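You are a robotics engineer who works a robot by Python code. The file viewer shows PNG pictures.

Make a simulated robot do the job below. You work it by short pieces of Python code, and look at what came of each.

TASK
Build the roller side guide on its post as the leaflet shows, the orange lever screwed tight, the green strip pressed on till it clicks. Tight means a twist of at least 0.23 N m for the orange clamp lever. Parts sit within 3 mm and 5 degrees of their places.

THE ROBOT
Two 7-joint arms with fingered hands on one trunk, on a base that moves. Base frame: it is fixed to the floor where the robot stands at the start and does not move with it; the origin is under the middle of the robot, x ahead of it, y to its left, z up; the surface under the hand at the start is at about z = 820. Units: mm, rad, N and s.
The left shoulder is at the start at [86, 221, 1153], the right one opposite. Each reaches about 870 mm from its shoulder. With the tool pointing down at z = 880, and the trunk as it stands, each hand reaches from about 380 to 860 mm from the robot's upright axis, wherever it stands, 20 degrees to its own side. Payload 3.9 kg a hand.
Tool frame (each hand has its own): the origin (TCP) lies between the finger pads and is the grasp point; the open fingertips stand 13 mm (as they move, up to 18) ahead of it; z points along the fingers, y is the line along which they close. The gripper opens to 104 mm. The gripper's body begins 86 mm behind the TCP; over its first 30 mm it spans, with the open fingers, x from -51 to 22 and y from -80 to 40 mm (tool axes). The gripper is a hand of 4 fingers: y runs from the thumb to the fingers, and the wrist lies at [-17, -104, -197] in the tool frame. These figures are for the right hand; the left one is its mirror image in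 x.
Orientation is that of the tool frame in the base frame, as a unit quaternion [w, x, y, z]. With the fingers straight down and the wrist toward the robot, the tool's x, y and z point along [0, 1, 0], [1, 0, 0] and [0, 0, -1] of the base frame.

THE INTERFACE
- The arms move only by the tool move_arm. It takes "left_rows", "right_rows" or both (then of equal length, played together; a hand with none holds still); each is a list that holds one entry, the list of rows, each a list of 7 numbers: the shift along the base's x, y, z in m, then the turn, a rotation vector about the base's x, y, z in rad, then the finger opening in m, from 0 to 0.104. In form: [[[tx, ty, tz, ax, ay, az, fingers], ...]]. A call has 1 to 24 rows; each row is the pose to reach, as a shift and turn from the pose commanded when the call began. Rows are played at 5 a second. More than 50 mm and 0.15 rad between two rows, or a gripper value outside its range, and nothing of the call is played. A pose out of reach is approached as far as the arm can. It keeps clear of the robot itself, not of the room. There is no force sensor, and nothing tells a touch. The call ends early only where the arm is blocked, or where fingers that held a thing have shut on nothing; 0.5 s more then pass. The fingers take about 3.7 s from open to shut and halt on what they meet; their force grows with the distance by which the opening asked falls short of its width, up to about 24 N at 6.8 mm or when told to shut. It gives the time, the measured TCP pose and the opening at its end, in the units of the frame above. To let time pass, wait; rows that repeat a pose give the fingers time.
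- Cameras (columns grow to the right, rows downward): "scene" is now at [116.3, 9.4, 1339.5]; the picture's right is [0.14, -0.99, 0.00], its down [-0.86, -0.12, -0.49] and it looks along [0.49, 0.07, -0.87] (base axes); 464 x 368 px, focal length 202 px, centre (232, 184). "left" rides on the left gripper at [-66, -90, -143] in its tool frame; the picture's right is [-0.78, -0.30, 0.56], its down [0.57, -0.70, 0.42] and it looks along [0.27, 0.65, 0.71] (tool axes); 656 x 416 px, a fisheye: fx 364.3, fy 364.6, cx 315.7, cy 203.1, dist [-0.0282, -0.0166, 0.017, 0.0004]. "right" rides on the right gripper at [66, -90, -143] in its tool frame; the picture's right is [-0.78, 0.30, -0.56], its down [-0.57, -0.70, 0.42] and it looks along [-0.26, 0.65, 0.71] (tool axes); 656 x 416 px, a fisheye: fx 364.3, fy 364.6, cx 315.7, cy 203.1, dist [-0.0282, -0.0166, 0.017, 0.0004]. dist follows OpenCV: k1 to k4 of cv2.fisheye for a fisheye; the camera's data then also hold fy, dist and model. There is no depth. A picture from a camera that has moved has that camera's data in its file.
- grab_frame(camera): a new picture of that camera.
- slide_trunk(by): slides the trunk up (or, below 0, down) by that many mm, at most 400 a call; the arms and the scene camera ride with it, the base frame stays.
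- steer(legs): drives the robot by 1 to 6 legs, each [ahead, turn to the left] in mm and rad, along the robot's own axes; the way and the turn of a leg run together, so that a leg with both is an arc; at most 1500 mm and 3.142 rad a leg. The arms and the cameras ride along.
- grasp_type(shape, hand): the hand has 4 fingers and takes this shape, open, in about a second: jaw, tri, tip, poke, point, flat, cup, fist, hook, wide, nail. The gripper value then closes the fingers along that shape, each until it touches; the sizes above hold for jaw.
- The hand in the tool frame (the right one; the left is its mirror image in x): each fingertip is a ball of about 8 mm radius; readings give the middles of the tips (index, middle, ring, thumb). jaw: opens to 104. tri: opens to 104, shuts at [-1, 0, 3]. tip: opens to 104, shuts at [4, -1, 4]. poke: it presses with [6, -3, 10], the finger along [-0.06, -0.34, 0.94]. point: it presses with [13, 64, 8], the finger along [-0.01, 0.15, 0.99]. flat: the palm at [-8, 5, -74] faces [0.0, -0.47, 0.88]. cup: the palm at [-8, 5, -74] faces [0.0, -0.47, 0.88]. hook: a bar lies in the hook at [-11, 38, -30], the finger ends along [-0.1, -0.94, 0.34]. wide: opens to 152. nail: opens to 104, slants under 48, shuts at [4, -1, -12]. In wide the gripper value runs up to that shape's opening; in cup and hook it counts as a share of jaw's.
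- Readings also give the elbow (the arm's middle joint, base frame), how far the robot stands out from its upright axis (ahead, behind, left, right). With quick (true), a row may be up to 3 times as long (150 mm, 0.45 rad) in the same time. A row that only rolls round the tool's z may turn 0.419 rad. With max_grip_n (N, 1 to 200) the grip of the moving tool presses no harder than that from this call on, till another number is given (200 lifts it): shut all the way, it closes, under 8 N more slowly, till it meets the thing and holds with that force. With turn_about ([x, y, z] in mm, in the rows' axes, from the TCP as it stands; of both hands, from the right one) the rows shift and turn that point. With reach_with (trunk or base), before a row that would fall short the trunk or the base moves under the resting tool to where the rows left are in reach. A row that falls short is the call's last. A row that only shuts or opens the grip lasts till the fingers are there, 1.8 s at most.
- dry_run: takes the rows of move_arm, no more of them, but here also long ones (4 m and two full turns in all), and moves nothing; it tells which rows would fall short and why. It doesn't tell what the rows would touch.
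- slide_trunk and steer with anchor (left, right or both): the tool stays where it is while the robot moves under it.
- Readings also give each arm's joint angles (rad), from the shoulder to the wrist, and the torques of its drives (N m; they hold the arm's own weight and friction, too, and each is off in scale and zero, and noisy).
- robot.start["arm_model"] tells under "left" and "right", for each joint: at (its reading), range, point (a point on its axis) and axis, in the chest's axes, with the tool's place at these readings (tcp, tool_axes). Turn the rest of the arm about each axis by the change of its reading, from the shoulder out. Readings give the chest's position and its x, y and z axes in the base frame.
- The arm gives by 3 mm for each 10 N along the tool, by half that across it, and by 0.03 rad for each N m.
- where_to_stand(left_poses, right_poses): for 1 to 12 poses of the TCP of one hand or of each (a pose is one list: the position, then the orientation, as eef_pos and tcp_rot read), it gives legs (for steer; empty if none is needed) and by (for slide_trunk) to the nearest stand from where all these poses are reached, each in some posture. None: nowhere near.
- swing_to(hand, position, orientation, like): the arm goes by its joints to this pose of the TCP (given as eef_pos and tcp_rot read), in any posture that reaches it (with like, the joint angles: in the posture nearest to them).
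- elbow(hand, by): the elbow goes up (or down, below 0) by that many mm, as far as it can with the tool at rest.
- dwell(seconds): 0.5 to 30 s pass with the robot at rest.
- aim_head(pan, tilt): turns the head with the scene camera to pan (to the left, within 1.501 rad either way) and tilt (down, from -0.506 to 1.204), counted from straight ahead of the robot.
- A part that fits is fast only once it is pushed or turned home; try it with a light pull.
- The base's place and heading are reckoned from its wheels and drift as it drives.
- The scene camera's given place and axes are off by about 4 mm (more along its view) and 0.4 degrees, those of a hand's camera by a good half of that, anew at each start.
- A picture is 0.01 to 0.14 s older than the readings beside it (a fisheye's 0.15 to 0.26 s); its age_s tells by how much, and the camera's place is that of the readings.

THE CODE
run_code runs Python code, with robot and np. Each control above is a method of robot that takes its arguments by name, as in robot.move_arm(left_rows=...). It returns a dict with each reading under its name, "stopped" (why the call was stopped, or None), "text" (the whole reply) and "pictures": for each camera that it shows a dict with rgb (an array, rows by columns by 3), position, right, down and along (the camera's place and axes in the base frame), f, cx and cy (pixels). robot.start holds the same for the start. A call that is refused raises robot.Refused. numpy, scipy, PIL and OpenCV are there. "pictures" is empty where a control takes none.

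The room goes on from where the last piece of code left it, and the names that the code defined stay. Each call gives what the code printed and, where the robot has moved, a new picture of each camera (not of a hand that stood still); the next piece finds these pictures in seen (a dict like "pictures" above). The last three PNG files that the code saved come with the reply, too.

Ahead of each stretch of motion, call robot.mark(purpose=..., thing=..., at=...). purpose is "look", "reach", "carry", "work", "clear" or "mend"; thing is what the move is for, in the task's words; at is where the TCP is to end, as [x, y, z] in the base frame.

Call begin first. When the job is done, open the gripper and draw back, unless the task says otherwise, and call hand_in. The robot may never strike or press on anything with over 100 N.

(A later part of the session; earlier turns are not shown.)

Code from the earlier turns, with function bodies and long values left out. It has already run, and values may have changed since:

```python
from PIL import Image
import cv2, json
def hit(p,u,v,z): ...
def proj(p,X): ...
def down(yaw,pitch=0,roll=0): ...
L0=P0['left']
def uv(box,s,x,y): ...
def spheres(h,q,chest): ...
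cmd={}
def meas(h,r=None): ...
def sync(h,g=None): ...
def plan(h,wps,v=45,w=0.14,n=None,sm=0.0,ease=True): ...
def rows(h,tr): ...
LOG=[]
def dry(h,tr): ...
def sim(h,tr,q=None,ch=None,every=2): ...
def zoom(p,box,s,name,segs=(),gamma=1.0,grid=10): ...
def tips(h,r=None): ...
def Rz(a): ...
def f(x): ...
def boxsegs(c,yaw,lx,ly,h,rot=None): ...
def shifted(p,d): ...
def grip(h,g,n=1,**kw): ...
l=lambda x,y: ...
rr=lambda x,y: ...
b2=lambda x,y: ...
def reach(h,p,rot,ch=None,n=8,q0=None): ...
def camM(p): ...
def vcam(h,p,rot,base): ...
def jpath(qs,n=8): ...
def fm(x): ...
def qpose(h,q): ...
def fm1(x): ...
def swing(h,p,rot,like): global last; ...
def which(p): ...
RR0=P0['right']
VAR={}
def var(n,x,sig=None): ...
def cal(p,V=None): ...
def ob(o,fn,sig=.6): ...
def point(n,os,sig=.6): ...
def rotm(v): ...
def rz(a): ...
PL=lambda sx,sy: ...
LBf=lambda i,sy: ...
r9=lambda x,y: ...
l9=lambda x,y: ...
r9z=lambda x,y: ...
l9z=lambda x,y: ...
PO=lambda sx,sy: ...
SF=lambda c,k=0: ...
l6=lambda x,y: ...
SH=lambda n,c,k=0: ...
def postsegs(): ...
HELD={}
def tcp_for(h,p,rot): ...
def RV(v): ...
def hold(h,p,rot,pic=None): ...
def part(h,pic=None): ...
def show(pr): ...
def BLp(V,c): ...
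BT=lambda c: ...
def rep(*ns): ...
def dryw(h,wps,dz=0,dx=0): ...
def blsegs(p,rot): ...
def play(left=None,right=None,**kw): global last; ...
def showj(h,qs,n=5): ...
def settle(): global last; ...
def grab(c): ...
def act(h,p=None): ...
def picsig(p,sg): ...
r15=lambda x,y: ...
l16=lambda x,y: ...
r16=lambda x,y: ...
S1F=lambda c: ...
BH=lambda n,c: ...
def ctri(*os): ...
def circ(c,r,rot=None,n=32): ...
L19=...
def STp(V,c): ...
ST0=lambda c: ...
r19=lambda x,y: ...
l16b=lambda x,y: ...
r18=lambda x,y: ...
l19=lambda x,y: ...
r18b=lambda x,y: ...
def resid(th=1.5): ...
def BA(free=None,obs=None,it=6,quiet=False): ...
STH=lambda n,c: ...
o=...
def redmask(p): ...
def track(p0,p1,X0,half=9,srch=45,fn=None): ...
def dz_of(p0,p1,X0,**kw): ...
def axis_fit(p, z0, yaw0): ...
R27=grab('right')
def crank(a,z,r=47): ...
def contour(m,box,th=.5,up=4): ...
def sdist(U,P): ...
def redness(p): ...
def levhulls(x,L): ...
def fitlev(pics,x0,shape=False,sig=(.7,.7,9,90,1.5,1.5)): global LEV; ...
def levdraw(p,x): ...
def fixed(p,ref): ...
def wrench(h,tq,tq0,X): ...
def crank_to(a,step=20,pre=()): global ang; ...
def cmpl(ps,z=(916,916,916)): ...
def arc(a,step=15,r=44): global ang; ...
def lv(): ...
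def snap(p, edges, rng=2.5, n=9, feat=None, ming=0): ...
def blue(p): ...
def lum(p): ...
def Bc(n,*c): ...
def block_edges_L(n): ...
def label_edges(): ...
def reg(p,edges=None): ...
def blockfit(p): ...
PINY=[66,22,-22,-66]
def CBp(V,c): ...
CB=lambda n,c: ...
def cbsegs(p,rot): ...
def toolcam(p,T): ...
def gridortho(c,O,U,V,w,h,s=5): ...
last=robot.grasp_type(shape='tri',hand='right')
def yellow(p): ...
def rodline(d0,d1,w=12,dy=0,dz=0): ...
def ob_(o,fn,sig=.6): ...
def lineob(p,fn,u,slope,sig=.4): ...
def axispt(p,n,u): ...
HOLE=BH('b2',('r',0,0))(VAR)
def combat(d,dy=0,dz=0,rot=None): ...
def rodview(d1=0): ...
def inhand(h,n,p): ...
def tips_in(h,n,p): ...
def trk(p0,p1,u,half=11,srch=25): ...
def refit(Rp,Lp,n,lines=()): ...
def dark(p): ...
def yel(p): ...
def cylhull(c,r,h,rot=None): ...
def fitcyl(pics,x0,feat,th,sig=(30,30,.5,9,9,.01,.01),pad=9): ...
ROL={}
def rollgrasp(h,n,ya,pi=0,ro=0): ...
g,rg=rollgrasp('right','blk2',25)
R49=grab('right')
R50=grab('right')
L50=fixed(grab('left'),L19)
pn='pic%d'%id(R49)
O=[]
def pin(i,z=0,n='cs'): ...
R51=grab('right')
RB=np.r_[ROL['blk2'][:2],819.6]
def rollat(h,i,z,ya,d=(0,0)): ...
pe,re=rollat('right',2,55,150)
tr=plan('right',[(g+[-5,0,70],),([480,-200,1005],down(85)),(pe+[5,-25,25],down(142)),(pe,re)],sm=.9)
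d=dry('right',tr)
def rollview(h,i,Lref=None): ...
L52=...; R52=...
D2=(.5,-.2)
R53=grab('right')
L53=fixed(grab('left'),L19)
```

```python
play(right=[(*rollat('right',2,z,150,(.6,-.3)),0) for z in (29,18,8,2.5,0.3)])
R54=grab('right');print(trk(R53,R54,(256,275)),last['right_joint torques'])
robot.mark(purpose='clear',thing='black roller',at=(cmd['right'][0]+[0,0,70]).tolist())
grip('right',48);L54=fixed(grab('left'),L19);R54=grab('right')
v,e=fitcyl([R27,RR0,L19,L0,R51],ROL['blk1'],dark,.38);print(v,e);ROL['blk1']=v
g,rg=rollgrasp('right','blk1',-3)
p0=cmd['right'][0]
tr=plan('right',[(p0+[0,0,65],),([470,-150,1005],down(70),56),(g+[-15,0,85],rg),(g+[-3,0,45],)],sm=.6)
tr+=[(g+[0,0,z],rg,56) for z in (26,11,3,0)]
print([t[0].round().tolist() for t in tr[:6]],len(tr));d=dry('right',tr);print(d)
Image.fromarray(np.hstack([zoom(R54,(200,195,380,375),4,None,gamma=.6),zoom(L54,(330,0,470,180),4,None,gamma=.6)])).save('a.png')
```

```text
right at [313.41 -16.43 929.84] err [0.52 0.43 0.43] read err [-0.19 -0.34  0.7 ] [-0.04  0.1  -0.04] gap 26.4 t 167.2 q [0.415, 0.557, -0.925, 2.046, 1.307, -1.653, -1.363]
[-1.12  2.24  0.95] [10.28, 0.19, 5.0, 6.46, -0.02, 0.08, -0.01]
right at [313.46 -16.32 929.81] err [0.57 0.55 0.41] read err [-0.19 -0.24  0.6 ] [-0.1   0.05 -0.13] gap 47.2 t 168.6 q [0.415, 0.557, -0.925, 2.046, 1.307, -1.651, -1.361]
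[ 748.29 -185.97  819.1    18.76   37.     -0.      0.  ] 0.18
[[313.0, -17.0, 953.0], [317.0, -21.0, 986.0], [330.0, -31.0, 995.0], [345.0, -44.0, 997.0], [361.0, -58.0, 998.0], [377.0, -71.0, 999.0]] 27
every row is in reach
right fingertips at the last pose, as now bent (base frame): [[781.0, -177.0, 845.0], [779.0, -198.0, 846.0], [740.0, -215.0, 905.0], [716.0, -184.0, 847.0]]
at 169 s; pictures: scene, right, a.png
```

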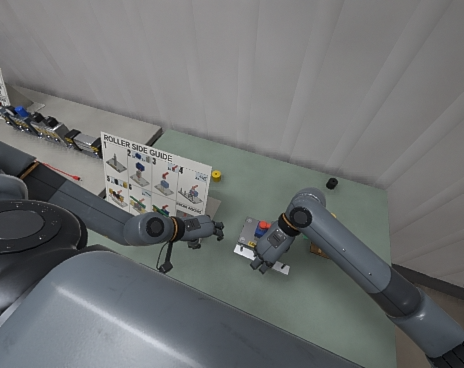

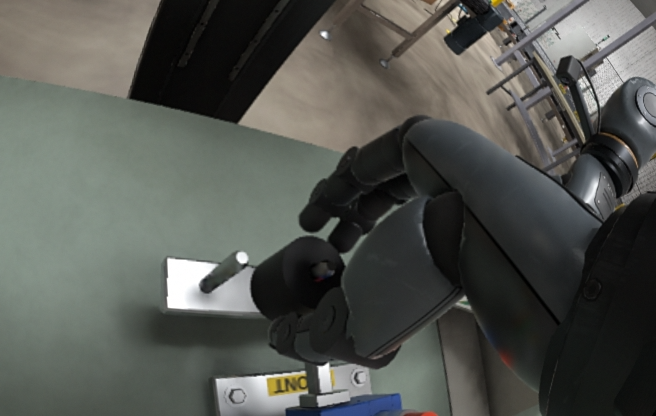

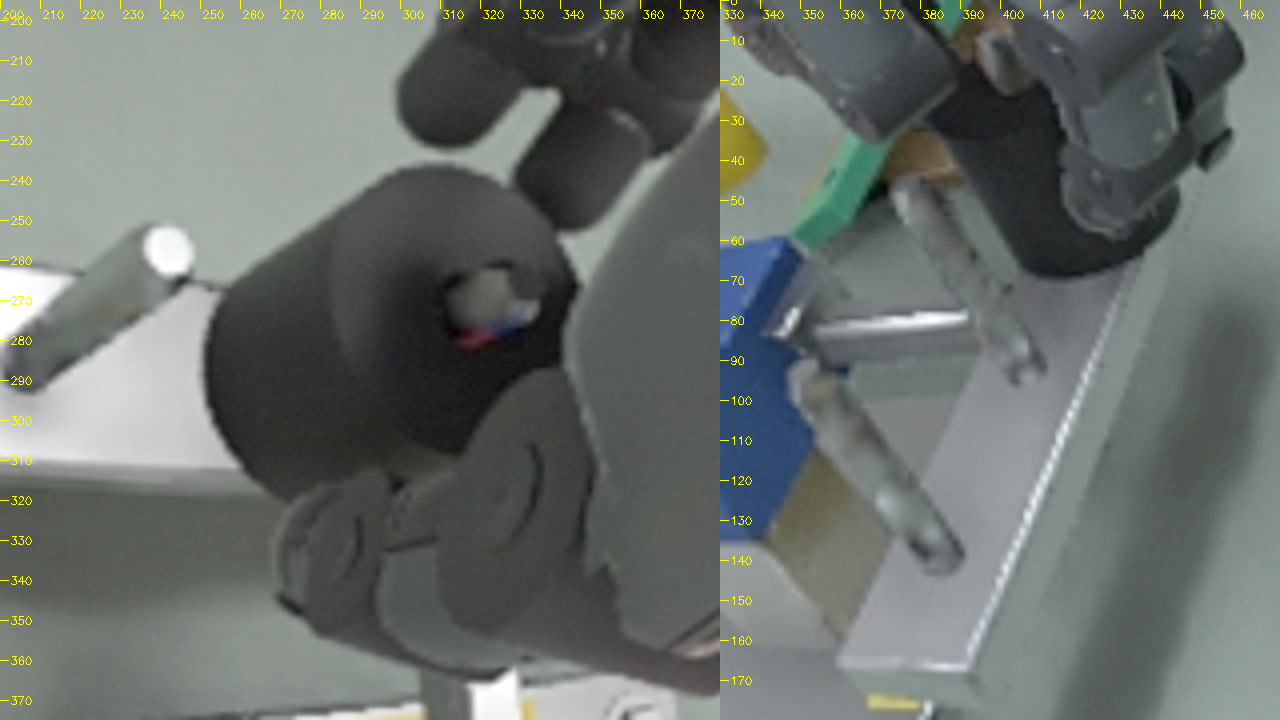

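```python
import inspect
robot.mark(purpose='reach',thing='black roller',at=g.tolist()); ok=play(right=tr); print(ok)
Hp=grab('right')
pr=np.r_[ROL['blk1'][:2],819.6]
sg=[circ(pr,18.7),circ(pr+[0,0,36.5],18.7),circ(pr+[0,0,36.5],4.5)]
c=cal(Hp);u=proj(c,pr+[0,0,20])[0].astype(int)
zoom(c,(u[0]-110,u[1]-80,u[0]+110,u[1]+80),4,'a.png',sg,gamma=.6);print(last['right_fingertips'])
```

```text
right at [ 748.71 -185.33  849.63] err [-0.12 -0.14 -0.37] read err [ 0.27 -0.01 -1.5 ] [ 0.19 -0.15  0.1 ] gap 55.0 t 174.9 q [0.899, 0.119, -0.508, 0.361, 0.267, -0.56, 0.539]
True
[[10.5, 34.9, 4.7], [-11.9, 34.8, 4.0], [-29.8, -7.3, -53.6], [0.2, -36.2, 2.8]]
at 175 s; pictures: scene, right, a.png
```

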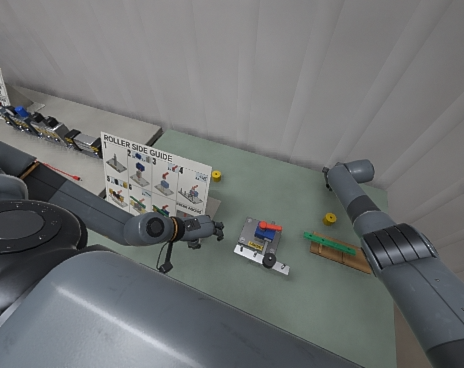

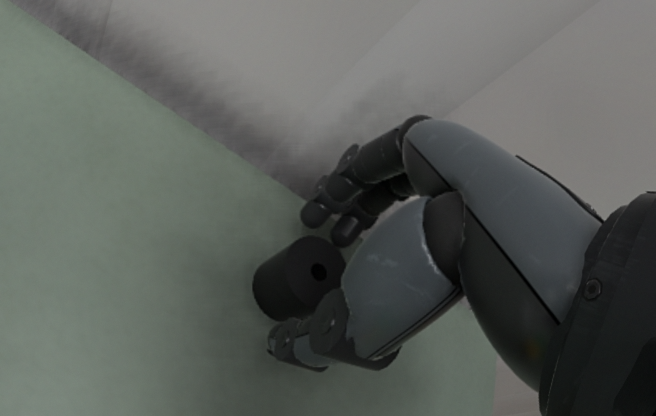

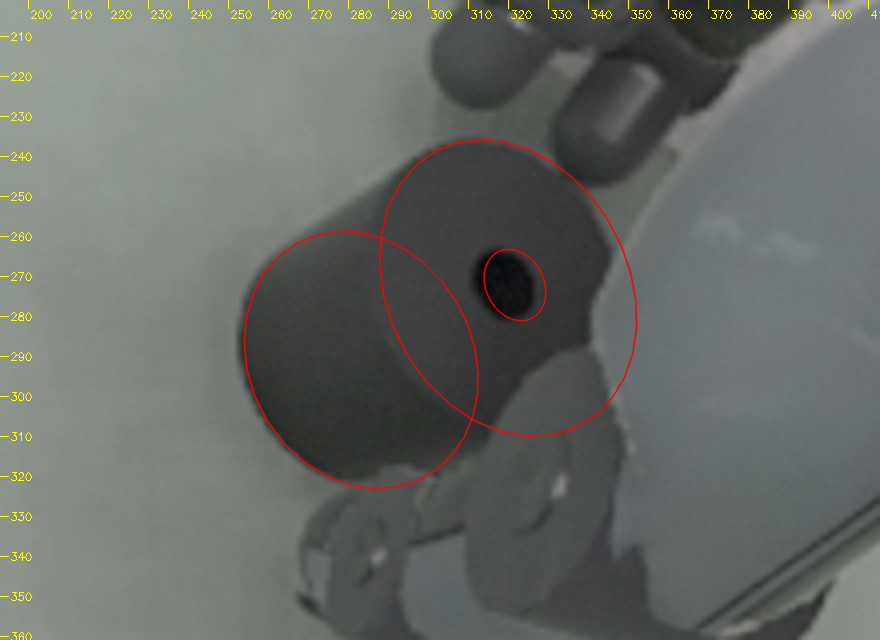

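```python
grip('right',0,max_grip_n=13)
Hp=grab('right');print(last['right_fingertips'],HELD['right'][0]);HELDprev=HELD['right']
hold('right',pr,Rz(-3),Hp);print(HELD['right'][0],HELD['right'][1].as_rotvec(),HELDprev[1].as_rotvec())
c=cal(Hp);u=proj(c,pr+[0,0,20])[0].astype(int)
zoom(c,(u[0]-80,u[1]-60,u[0]+80,u[1]+60),6,'a.png',sg,gamma=.6);Hb1=Hp
```

```text
right at [ 748.87 -185.47  849.7 ] err [ 0.04 -0.27 -0.3 ] read err [ 0.47 -0.31 -1.3 ] [ 0.17 -0.18  0.11] gap 27.8 t 176.8 q [0.904, 0.117, -0.511, 0.351, 0.271, -0.555, 0.539]
[[8.3, 19.2, 4.6], [-11.2, 20.9, 3.1], [-29.8, -7.5, -59.2], [-0.4, -26.6, 3.6]] [ 0.12 -1.62 30.  ]
[-0.62 -0.64 30.1 ] [2.22 2.22 0.01] [-2.22 -2.22 -0.  ]
at 177 s; pictures: scene, right, a.png
```

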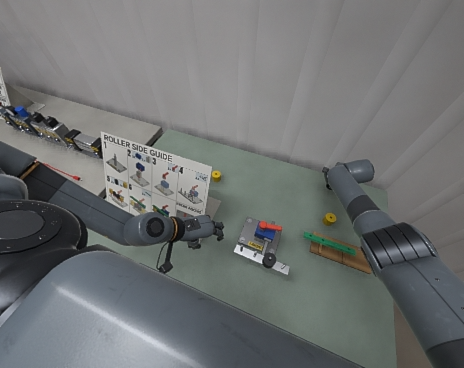

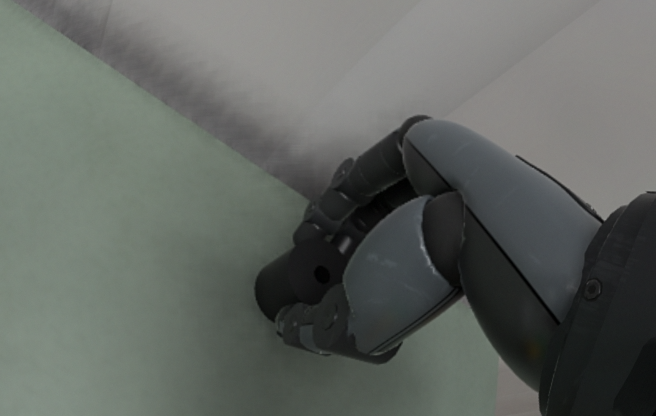

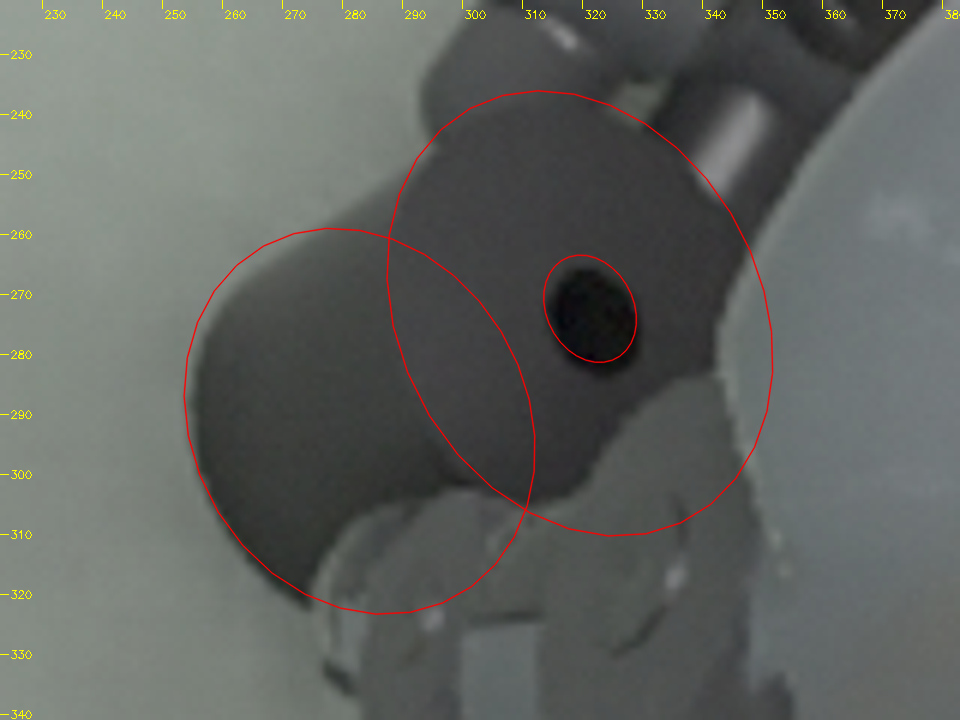

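```python
o=(u[0]-80,u[1]-60);hp=hit(cal(Hb1),uv(o,6,595,322),856.1);print(hp,pr)
hold('right',np.r_[np.ravel(hp)[:2],819.6],Rz(-3),Hb1);print(HELD['right'][0])
p1,r1=rollat('right',1,55,150);print(p1)
tr=plan('right',[(cmd['right'][0]+[-8,0,35],None),([640,-185,985],down(25)),([470,-130,1012],down(95)),(p1+[12,-12,22],down(145)),(p1,r1)],sm=1.0)
print(len(tr),[np.round(t[0]).tolist() for t in tr]);print(dry('right',tr)[:300])
```

```text
Traceback (most recent call last):
  File "code108", line 1, in <module>
    o=(u[0]-80,u[1]-60);hp=hit(cal(Hb1),uv(o,6,595,322),856.1);print(hp,pr)
                           ~~~^^^^^^^^^^^^^^^^^^^^^^^^^^^^^^^^
TypeError: hit() missing 1 required positional argument: 'z'
at 177 s; pictures: none, as the robot has not moved
```

```python
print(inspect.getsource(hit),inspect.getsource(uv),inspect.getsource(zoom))
hp=hit(cal(Hb1),*uv(o,6,595,322),856.1);print(hp,pr)
hold('right',np.r_[np.ravel(hp)[:2],819.6],Rz(-3),Hb1);print(HELD['right'][0])
p1,r1=rollat('right',1,55,150);print(p1)
tr=plan('right',[(cmd['right'][0]+[-8,0,35],None),([640,-185,985],down(25)),([470,-130,1012],down(95)),(p1+[12,-12,22],down(145)),(p1,r1)],sm=1.0)
print(len(tr),[np.round(t[0]).tolist() for t in tr]);print(dry('right',tr)[:300])
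```

```text
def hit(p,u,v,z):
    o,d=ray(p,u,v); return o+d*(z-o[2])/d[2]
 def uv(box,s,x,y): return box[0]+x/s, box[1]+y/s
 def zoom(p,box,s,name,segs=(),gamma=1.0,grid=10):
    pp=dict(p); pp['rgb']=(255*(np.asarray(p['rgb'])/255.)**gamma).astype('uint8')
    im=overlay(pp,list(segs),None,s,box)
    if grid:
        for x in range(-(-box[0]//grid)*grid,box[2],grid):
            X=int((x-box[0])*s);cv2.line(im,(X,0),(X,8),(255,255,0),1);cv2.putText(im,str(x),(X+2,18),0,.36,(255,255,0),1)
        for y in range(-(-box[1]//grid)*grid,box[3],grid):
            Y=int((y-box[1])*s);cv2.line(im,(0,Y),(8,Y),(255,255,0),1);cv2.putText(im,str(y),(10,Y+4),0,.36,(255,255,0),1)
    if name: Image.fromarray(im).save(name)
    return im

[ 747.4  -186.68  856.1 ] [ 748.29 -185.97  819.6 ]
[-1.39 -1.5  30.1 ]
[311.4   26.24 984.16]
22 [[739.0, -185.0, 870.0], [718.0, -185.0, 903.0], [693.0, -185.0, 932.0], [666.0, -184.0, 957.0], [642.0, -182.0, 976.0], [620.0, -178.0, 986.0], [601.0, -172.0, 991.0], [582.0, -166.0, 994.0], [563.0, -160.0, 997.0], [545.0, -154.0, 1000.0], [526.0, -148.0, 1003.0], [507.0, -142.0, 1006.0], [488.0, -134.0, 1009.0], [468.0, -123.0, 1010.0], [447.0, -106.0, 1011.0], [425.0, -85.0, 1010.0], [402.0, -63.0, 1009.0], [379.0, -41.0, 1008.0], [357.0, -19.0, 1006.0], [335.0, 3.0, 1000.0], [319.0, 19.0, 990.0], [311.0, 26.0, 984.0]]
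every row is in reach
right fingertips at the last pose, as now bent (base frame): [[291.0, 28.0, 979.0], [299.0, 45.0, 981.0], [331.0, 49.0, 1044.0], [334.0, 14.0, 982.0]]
at 177 s; pictures: scene
```

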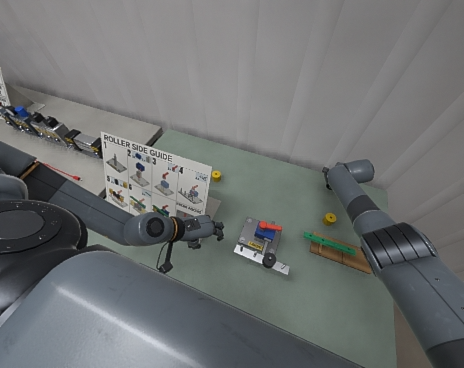

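```python
robot.mark(purpose='carry',thing='black roller',at=rollat('right',1,0.3,150)[0].tolist())
if play(right=tr): Hp,Op=rollview('right',1)
```

```text
right at [310.18  25.99 983.58] err [-1.22 -0.25 -0.58] read err [-2.7   0.06 -0.66] [-0.13 -0.12  0.03] gap 25.3 t 181.7 q [0.503, 0.45, -0.909, 2.082, 1.34, -1.73, -1.199]
(array([312.66,  26.23, 953.77]), array([ -1.58,  -0.25, 149.88])) off [-1.2  -0.41  0.01] [[8.3, 19.2, 4.6], [-11.2, 20.9, 3.1], [-29.8, -4.8, -65.0], [0.4, -25.8, 2.7]] [10.91, -0.94, 5.25, 6.13, 0.02, 0.15, 0.0]
at 182 s; pictures: scene, right, a.png
```

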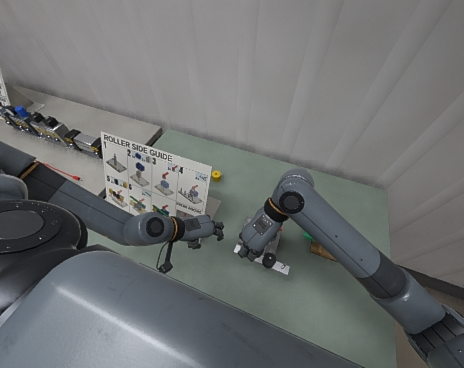

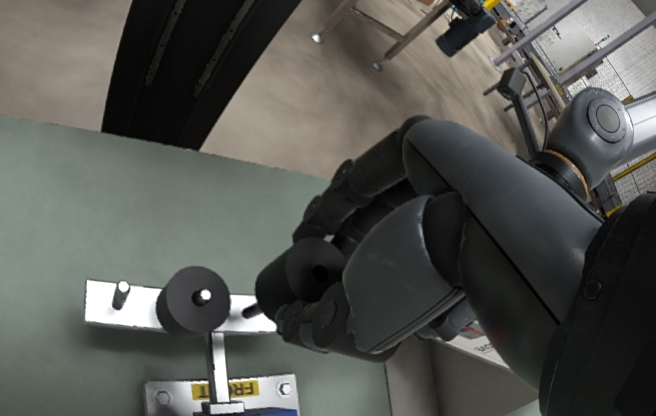

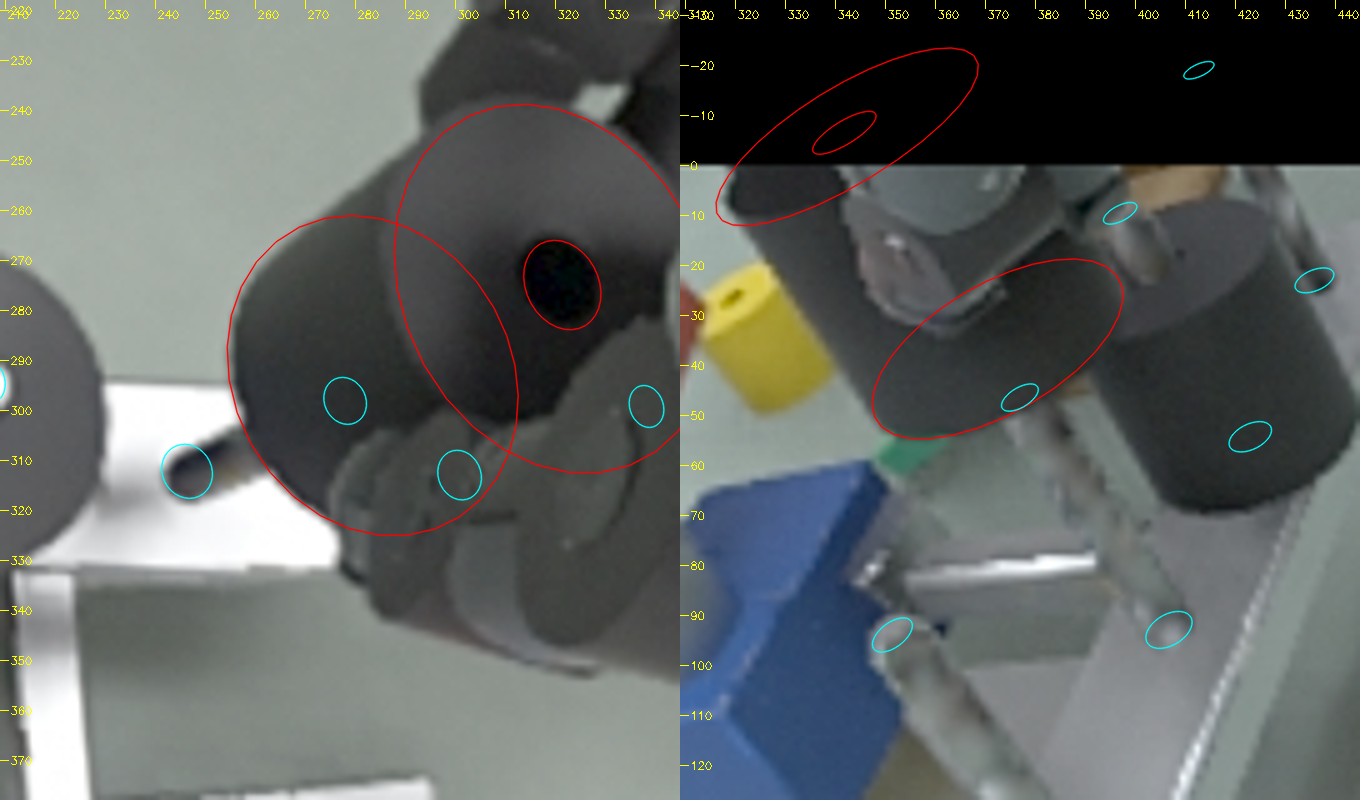

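```python
pp=part('right',Hp)
def hullseg(c,pp,r_=18.6,H=36.3):
    X=cylhull(pp[0],r_,H,pp[1]);U=proj(c,X);hh=cv2.convexHull(U.astype(np.float32),returnPoints=False).ravel();return X[np.r_[hh,hh[0]]]
ims=[]
for c in (cal(Hp),Op):
    u=proj(c,pp[0]+[0,0,14])[0].astype(int);ims.append(zoom(c,(u[0]-55,u[1]-55,u[0]+55,u[1]+55),7,None,[hullseg(c,pp)],gamma=.5))
Image.fromarray(np.hstack(ims)).save('a.png')
for l in LOG[-12:]: print(l['time_s'],l['right_eef_pos'] if 'right_eef_pos' in l else None,l['right_finger_gap'])
```

```text
151.6 [347.2, 4.1, 901.9] 5.1
153.5 [348.9, 5.7, 900.6] 26.2
157.8 [682.8, -311.5, 849.7] 56.5
159.9 [682.8, -311.7, 849.2] 27.9
164.2 [310.6, -16.0, 985.4] 26.7
165.9 [312.5, -16.4, 968.1] 26.7
167.2 [312.7, -17.2, 930.1] 26.4
168.6 [312.7, -17.1, 930.0] 47.2
174.0 [750.1, -186.0, 876.3] 55.0
174.9 [749.1, -185.2, 848.5] 55.0
176.8 [749.3, -185.5, 848.7] 27.8
181.7 [308.7, 26.3, 983.5] 25.3
at 182 s; pictures: a.png
```

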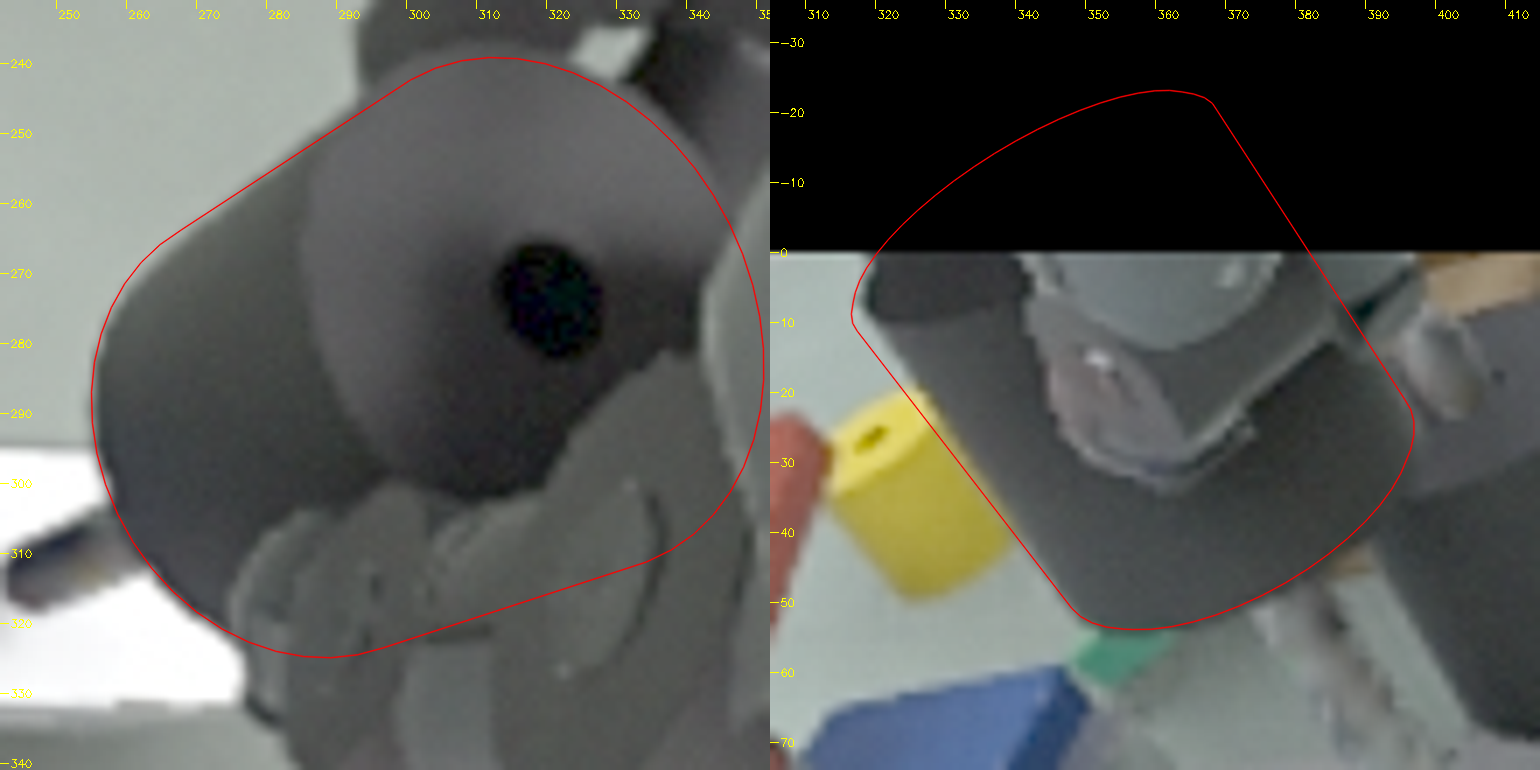

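```python
d=(.7,0);tq0=np.array(last['right_joint torques'])
play(right=[(*rollat('right',1,z,150,d),0) for z in (50,45,41,38)]);Hp,Op=rollview('right',1)
```

```text
right at [311.66  26.53 966.91] err [-0.77  0.3  -0.25] read err [-2.03  0.67 -0.86] [-0.08 -0.03 -0.15] gap 25.3 t 183.6 q [0.492, 0.447, -0.93, 2.046, 1.318, -1.702, -1.234]
(array([314.27,  26.97, 937.13]), array([ -1.52,  -0.25, 149.84])) off [0.09 0.34 0.01] [[8.3, 19.2, 4.6], [-11.2, 20.9, 3.1], [-29.8, -4.8, -65.0], [0.4, -25.8, 2.7]] [11.33, -1.72, 5.1, 6.15, 0.04, 0.12, -0.03]
at 184 s; pictures: scene, right, a.png
```

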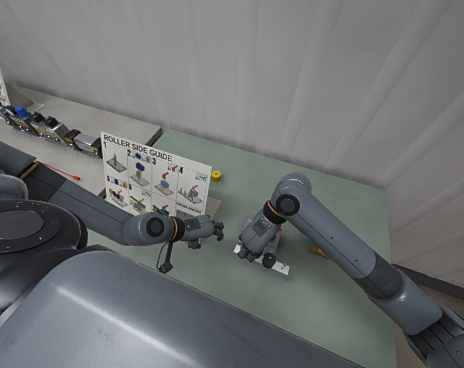

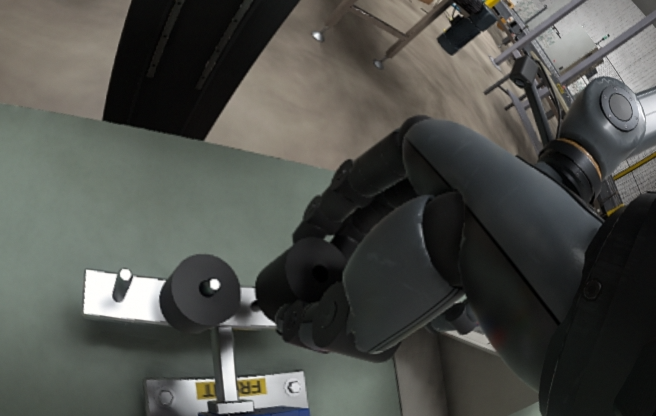

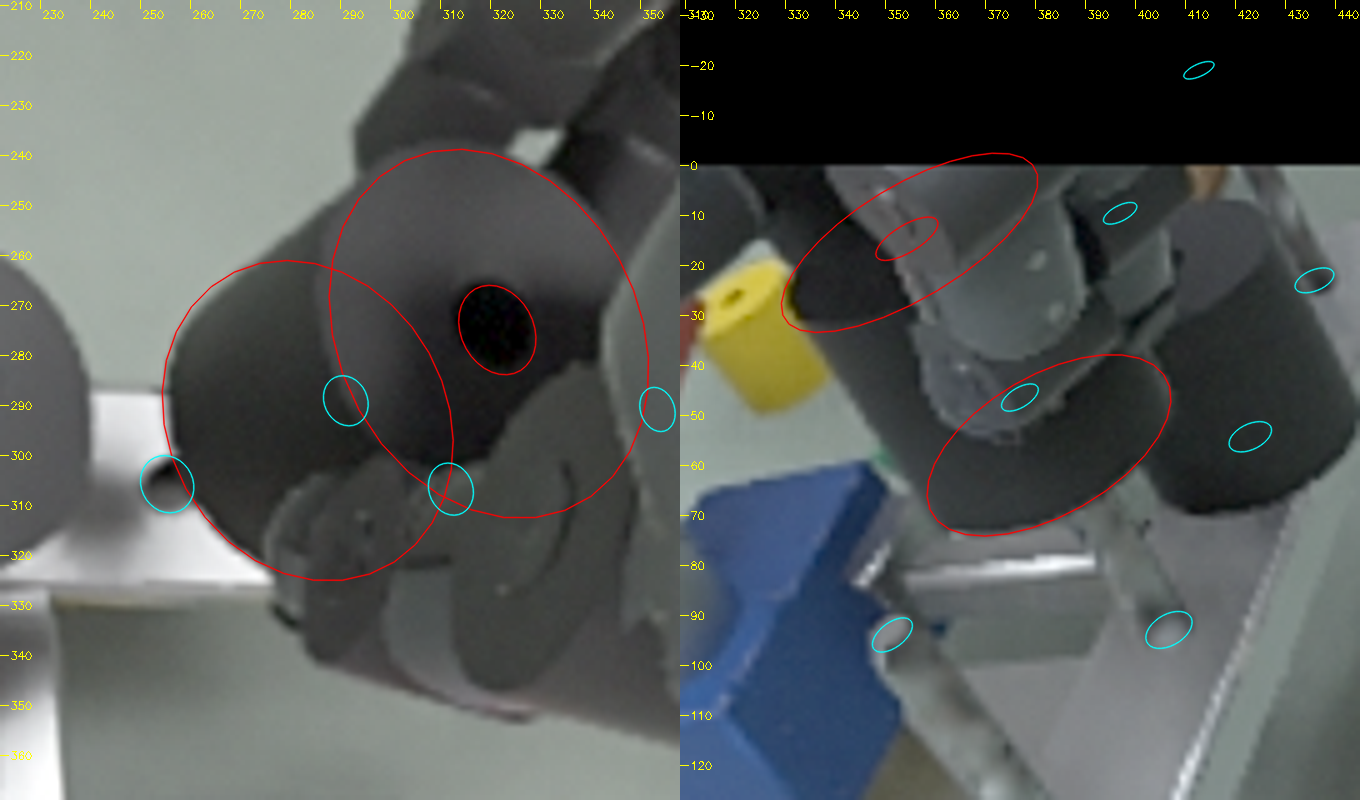

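```python
if play(right=[(*rollat('right',1,z,150,d),0) for z in (29,18,8,2.5,0.3)]):
    print(last['right_joint torques'],last['right_fingertips'])
    if abs(act('right')[0][2]-cmd['right'][0][2])<1.5:
        robot.mark(purpose='clear',thing='black roller',at=cmd['right'][0].tolist());grip('right',48)
Op=fixed(grab('left'),L19)
sg=[circ(pin(k,z),18.6) for k in (1,2) for z in (0,36.3)]+[(circ(pin(k,z),r_),(0,255,255)) for k in range(4) for z,r_ in ((0,3.8),(45.8,2.8))]
zoom(Op,(300,0,470,150),6,'a.png',sg,gamma=.6)
up=cmd['right'][0]+[0,0,60]
for ya in (0,30,60,90,120,150,180):
    g,rg=rollgrasp('right','yel2',ya)
    print(ya,dryw('right',[(up,cmd['right'][1]),(g+[0,0,70],rg),(g,rg)]))
for ya in (160,170,180,190,200,210):
    print(ya,dryw('right',[(up,cmd['right'][1]),rollat('right',3,55,ya),rollat('right',3,0,ya)]))
print(robot.start['arm_model']['right'])
```

```text
right at [313.18  25.67 929.87] err [ 0.03 -0.54  0.4 ] read err [-0.25 -0.   -0.67] [-0.08 -0.04 -0.16] gap 25.3 t 185.5 q [0.473, 0.443, -0.979, 1.965, 1.272, -1.641, -1.307]
[10.92, -2.02, 5.09, 6.32, -0.1, 0.12, -0.06] [[8.3, 19.2, 4.6], [-11.2, 20.9, 3.1], [-29.8, -4.8, -65.0], [0.4, -25.8, 2.7]]
right at [313.2   25.8  930.16] err [ 0.05 -0.4   0.69] read err [-0.05  0.1  -0.37] [-0.06 -0.06 -0.16] gap 48.1 t 187.0 q [0.473, 0.443, -0.979, 1.967, 1.272, -1.641, -1.307]
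0 every row is in reach
30 every row is in reach
60 every row is in reach
90 every row is in reach
120 every row is in reach
150 right hand would fall short: row 4 (row 4: the arm is stretched; short by 28.0 mm and 0.0 rad; the last pose is in reach with the trunk moved by -50.0 mm; with reach_with
180 right hand would fall short: row 4 (row 4: the arm is stretched; short by 44.0 mm and 0.0 rad; the last pose is in reach with the trunk moved by -50.0 mm; with reach_with
160 every row is in reach
170 every row is in reach
180 every row is in reach
190 every row is in reach
200 every row is in reach
210 every row is in reach
{'at': [1.37672, 1.15611, -0.57299, 1.66452, -1.86925, 1.74515, -2.44974], 'range': [[-1.15192, 2.96706], [-0.40143, 2.56563], [-2.56563, 2.56563], [0.03491, 2.51327], [-2.86234, 2.86234], [-2.00713, 2.00713], [-3.00197, 3.00197]], 'point': [[69.8, -153.6, 0.1], [89.9, -218.2, 15.9], [145.7, -284.0, 24.8], [292.7, -420.9, 63.7], [368.0, -373.4, 133.3], [452.7, -180.3, 247.6], [485.8, -180.3, 203.7]], 'axis': [[-0.0001, -0.9553, 0.2955], [-0.1927, -0.29, -0.9374], [0.6431, -0.7589, 0.1025], [-0.5183, -0.3328, 0.7878], [0.5011, 0.6283, 0.5951], [-0.5099, 0.77, -0.3836], [0.6017, 0.0006, -0.7987]], 'slides': [False, False, False, False, False, False, False], 'tcp': [557.1, -163.4, 51.1], 'tool_axes': [[-0.0004, 1.0, 0.0004], [1.0, 0.0004, -0.0001], [-0.0001, 0.0004, -1.0]]}
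at 187 s; pictures: scene, right, a.png
```

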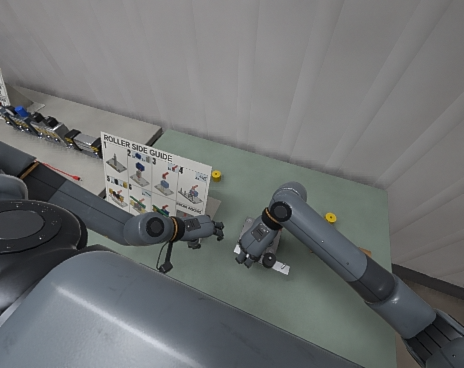

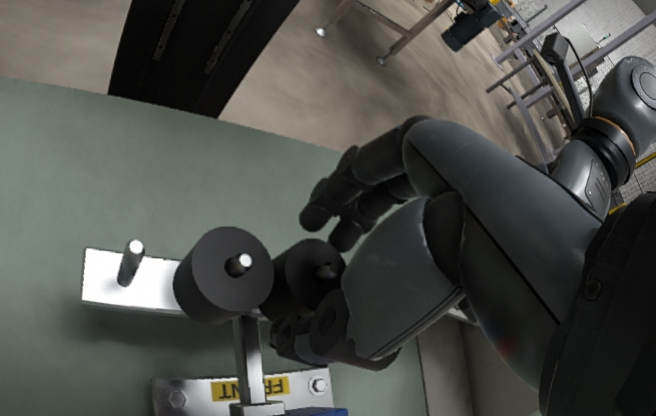

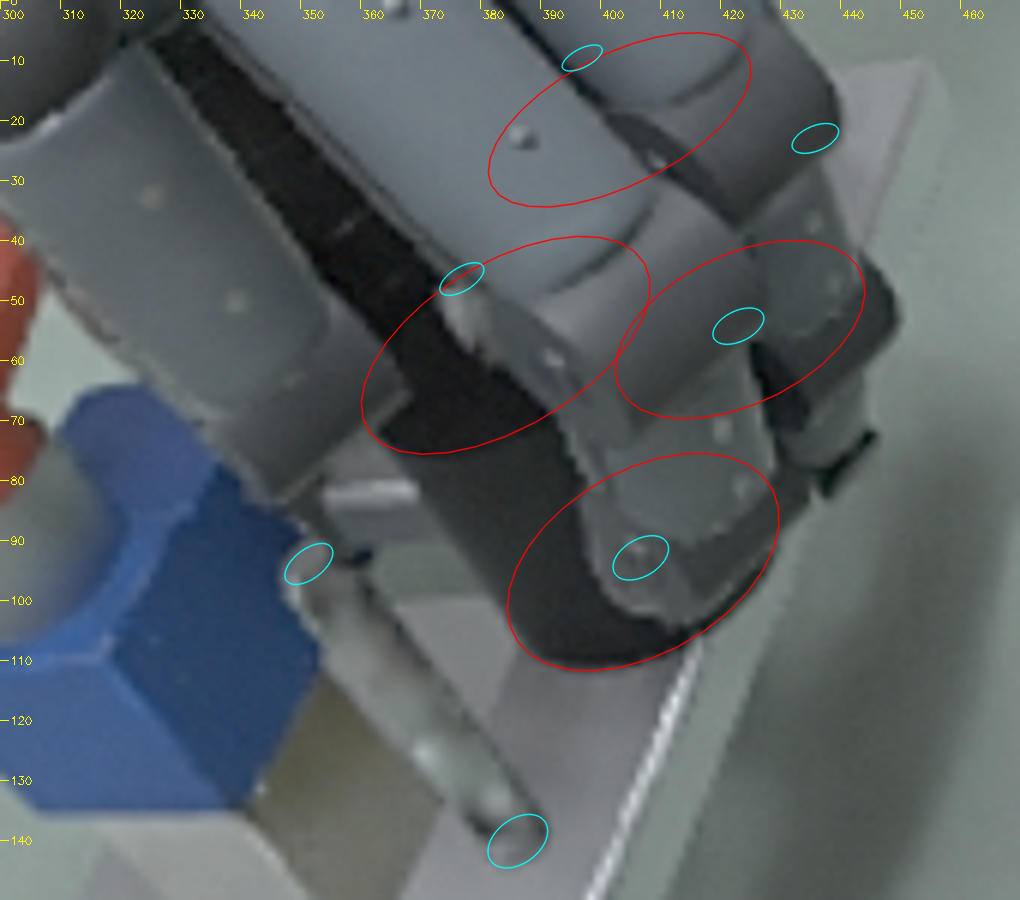

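```python
g,rg=rollgrasp('right','yel2',105)
tr=plan('right',[(cmd['right'][0]+[0,0,62],None,48),([470,-130,990],down(125),56),(g+[0,0,60],rg,56),(g,rg,56)],sm=.6)
print(len(tr),[np.round(t[0]).tolist() for t in tr]);dd=dry('right',tr);print(dd[:100])
if dd.startswith('every'):
    robot.mark(purpose='reach',thing='yellow roller',at=g.tolist()); ok=play(right=tr)
    Hp=grab('right')
    pr=np.r_[ROL['yel2'][:2],819.6]
    sg=[circ(pr,18.7),circ(pr+[0,0,36.5],18.7),circ(pr+[0,0,36.5],4.5)]
    c=cal(Hp);u=proj(c,pr+[0,0,20])[0].astype(int)
    zoom(c,(u[0]-110,u[1]-80,u[0]+110,u[1]+80),4,'a.png',sg,gamma=.8);print(last['right_fingertips'])
```

```text
13 [[314.0, 26.0, 951.0], [322.0, 18.0, 982.0], [345.0, -5.0, 991.0], [374.0, -34.0, 991.0], [403.0, -64.0, 991.0], [433.0, -93.0, 990.0], [462.0, -121.0, 987.0], [491.0, -143.0, 972.0], [520.0, -162.0, 950.0], [548.0, -180.0, 926.0], [566.0, -191.0, 895.0], [569.0, -194.0, 864.0], [570.0, -194.0, 850.0]]
every row is in reach
right fingertips at the last pose, as now bent (base frame): [[552.0, -166.0, 
right at [ 569.5  -193.16  850.74] err [-0.33  0.73  0.74] read err [-0.93  1.19  0.8 ] [-0.03  0.21  0.13] gap 54.8 t 190.1 q [0.667, 0.48, -0.55, 0.967, 1.403, -1.428, -1.641]
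[[10.2, 34.8, 3.8], [-10.4, 35.0, 3.9], [-29.5, -6.9, -54.0], [-0.1, -36.7, 3.7]]
at 190 s; pictures: scene, right, a.png
```

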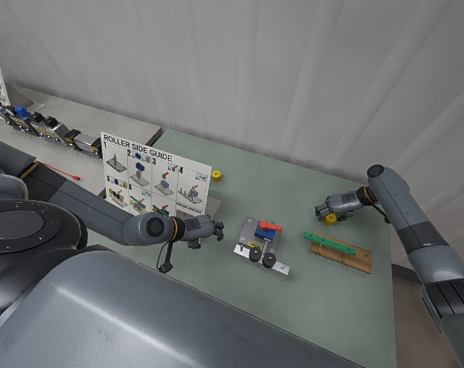

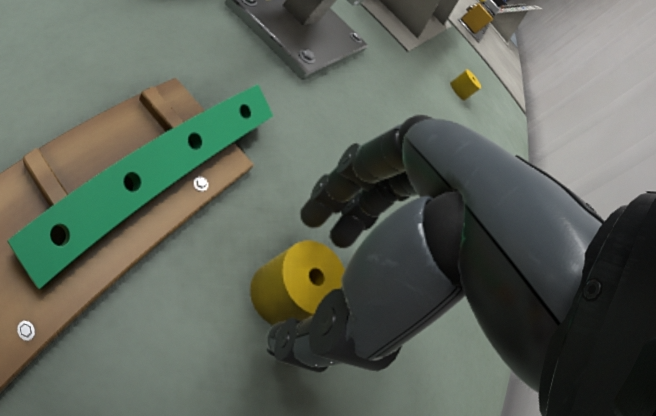

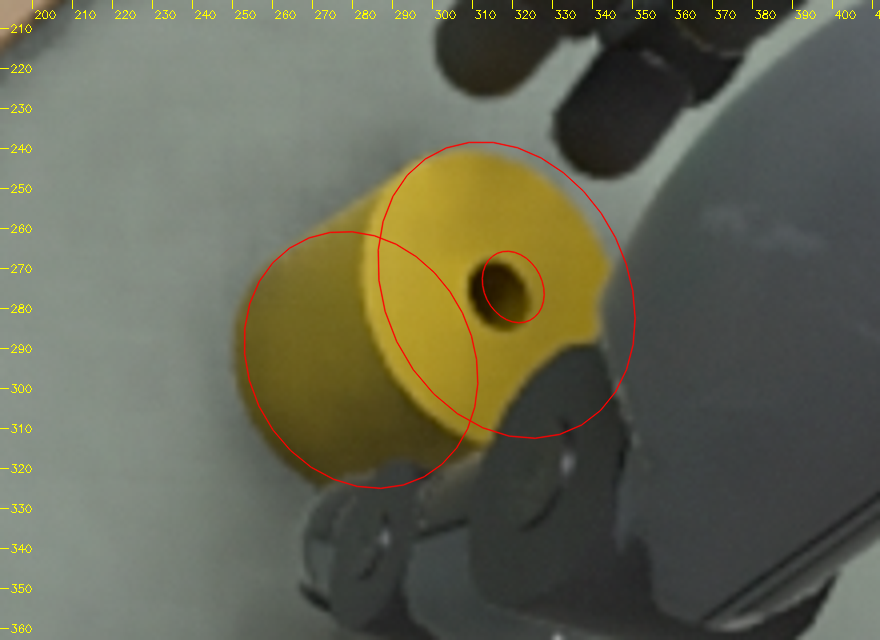

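```python
grip('right',0,max_grip_n=13)
Hp=grab('right');print(last['right_fingertips']);Hy2=Hp
hold('right',pr,Rz(105),Hp);print(HELD['right'][0])
c=cal(Hp);u=proj(c,pr+[0,0,20])[0].astype(int);o=(u[0]-80,u[1]-60)
zoom(c,(u[0]-80,u[1]-60,u[0]+80,u[1]+60),6,'a.png',sg,gamma=.8)
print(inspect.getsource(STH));print(VAR['st0']);
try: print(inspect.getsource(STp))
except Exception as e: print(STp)
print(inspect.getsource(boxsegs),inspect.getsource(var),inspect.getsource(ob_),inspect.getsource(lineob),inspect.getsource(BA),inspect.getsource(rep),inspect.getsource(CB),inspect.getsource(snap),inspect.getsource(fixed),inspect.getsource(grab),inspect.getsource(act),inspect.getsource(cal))
print({k:v for k,v in VAR.items() if not k.startswith('pic')}.keys())
```

```text
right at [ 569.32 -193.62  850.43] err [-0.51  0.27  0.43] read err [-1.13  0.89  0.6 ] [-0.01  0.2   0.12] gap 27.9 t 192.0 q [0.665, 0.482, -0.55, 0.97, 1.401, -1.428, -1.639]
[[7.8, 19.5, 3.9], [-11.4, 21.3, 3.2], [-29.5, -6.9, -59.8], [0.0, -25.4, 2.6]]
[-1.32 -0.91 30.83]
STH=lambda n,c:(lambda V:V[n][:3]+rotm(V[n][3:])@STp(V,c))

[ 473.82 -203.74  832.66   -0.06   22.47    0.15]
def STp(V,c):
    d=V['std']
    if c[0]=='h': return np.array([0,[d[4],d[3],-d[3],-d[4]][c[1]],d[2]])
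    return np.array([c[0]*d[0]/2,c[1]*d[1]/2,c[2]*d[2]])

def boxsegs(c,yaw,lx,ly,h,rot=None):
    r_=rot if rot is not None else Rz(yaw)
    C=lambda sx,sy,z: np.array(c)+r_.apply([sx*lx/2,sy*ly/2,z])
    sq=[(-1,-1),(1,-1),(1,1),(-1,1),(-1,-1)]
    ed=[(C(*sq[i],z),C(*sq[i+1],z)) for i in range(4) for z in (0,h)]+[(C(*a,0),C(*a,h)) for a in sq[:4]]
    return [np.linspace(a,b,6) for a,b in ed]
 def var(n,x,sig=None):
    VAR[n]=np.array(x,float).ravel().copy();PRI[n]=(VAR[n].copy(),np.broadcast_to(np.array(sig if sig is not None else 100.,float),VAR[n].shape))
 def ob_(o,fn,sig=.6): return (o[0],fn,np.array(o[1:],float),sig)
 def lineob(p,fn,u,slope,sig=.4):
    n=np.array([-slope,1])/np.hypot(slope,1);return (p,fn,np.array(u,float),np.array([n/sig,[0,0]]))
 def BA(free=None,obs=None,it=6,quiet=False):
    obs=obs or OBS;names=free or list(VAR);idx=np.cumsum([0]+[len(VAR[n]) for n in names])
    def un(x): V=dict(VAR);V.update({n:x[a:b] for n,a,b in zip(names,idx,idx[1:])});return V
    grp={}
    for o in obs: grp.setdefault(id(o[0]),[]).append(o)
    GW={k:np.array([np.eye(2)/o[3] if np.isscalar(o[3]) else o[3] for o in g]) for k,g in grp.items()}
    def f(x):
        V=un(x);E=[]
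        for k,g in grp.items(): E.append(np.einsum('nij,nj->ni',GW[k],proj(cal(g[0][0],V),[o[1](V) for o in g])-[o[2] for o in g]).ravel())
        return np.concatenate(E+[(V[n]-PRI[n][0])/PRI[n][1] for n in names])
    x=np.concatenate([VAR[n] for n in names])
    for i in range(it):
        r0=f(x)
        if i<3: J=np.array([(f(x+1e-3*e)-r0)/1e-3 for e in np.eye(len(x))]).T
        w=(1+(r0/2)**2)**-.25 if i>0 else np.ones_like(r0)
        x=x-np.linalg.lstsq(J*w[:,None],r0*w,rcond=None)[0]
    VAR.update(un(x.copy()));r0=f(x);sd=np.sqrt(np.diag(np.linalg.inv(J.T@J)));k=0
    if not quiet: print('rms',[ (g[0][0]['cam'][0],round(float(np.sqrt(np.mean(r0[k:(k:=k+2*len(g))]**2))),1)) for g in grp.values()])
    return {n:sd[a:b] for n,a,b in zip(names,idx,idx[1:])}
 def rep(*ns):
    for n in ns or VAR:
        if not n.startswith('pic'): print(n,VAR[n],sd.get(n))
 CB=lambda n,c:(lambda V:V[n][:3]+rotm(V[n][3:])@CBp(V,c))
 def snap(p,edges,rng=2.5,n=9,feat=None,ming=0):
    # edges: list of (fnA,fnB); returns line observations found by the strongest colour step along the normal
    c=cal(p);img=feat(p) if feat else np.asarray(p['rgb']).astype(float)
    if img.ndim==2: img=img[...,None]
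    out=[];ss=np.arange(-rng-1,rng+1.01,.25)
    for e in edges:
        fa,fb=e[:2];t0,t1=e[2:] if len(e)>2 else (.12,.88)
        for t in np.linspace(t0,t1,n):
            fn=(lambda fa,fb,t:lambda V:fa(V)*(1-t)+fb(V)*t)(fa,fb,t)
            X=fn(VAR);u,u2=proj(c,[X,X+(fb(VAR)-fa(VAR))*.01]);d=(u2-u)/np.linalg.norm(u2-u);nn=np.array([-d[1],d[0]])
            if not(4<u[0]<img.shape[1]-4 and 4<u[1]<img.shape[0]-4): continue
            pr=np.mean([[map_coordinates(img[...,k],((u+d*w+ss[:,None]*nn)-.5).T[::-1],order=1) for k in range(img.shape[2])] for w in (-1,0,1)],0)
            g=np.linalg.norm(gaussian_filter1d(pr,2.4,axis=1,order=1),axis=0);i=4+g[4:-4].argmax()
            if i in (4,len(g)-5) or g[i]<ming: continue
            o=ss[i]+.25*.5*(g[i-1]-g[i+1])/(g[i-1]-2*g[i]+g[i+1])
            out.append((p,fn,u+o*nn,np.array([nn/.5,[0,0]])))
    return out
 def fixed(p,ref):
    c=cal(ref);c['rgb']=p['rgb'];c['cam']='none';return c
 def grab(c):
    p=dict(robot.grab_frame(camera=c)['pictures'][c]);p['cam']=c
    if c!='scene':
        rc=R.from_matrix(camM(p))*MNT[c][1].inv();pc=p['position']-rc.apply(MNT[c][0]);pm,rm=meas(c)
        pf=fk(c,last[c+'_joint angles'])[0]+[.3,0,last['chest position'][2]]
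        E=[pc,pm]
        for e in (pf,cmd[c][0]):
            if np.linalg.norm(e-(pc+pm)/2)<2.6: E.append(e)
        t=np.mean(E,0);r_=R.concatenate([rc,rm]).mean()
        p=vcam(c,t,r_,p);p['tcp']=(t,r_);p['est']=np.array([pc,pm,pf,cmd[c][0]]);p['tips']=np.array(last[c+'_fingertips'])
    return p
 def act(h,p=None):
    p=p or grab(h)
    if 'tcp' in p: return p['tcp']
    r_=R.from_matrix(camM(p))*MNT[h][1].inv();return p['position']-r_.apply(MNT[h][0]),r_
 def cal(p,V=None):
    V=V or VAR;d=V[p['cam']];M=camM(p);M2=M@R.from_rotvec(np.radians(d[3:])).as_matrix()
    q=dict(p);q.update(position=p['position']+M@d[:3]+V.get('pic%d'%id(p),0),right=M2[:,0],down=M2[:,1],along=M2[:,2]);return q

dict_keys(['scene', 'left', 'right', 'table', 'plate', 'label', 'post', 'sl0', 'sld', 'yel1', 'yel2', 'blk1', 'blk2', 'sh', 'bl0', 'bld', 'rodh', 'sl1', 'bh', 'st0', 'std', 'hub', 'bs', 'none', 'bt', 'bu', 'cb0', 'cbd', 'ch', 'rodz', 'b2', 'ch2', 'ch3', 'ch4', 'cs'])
at 192 s; pictures: scene, right, a.png
```

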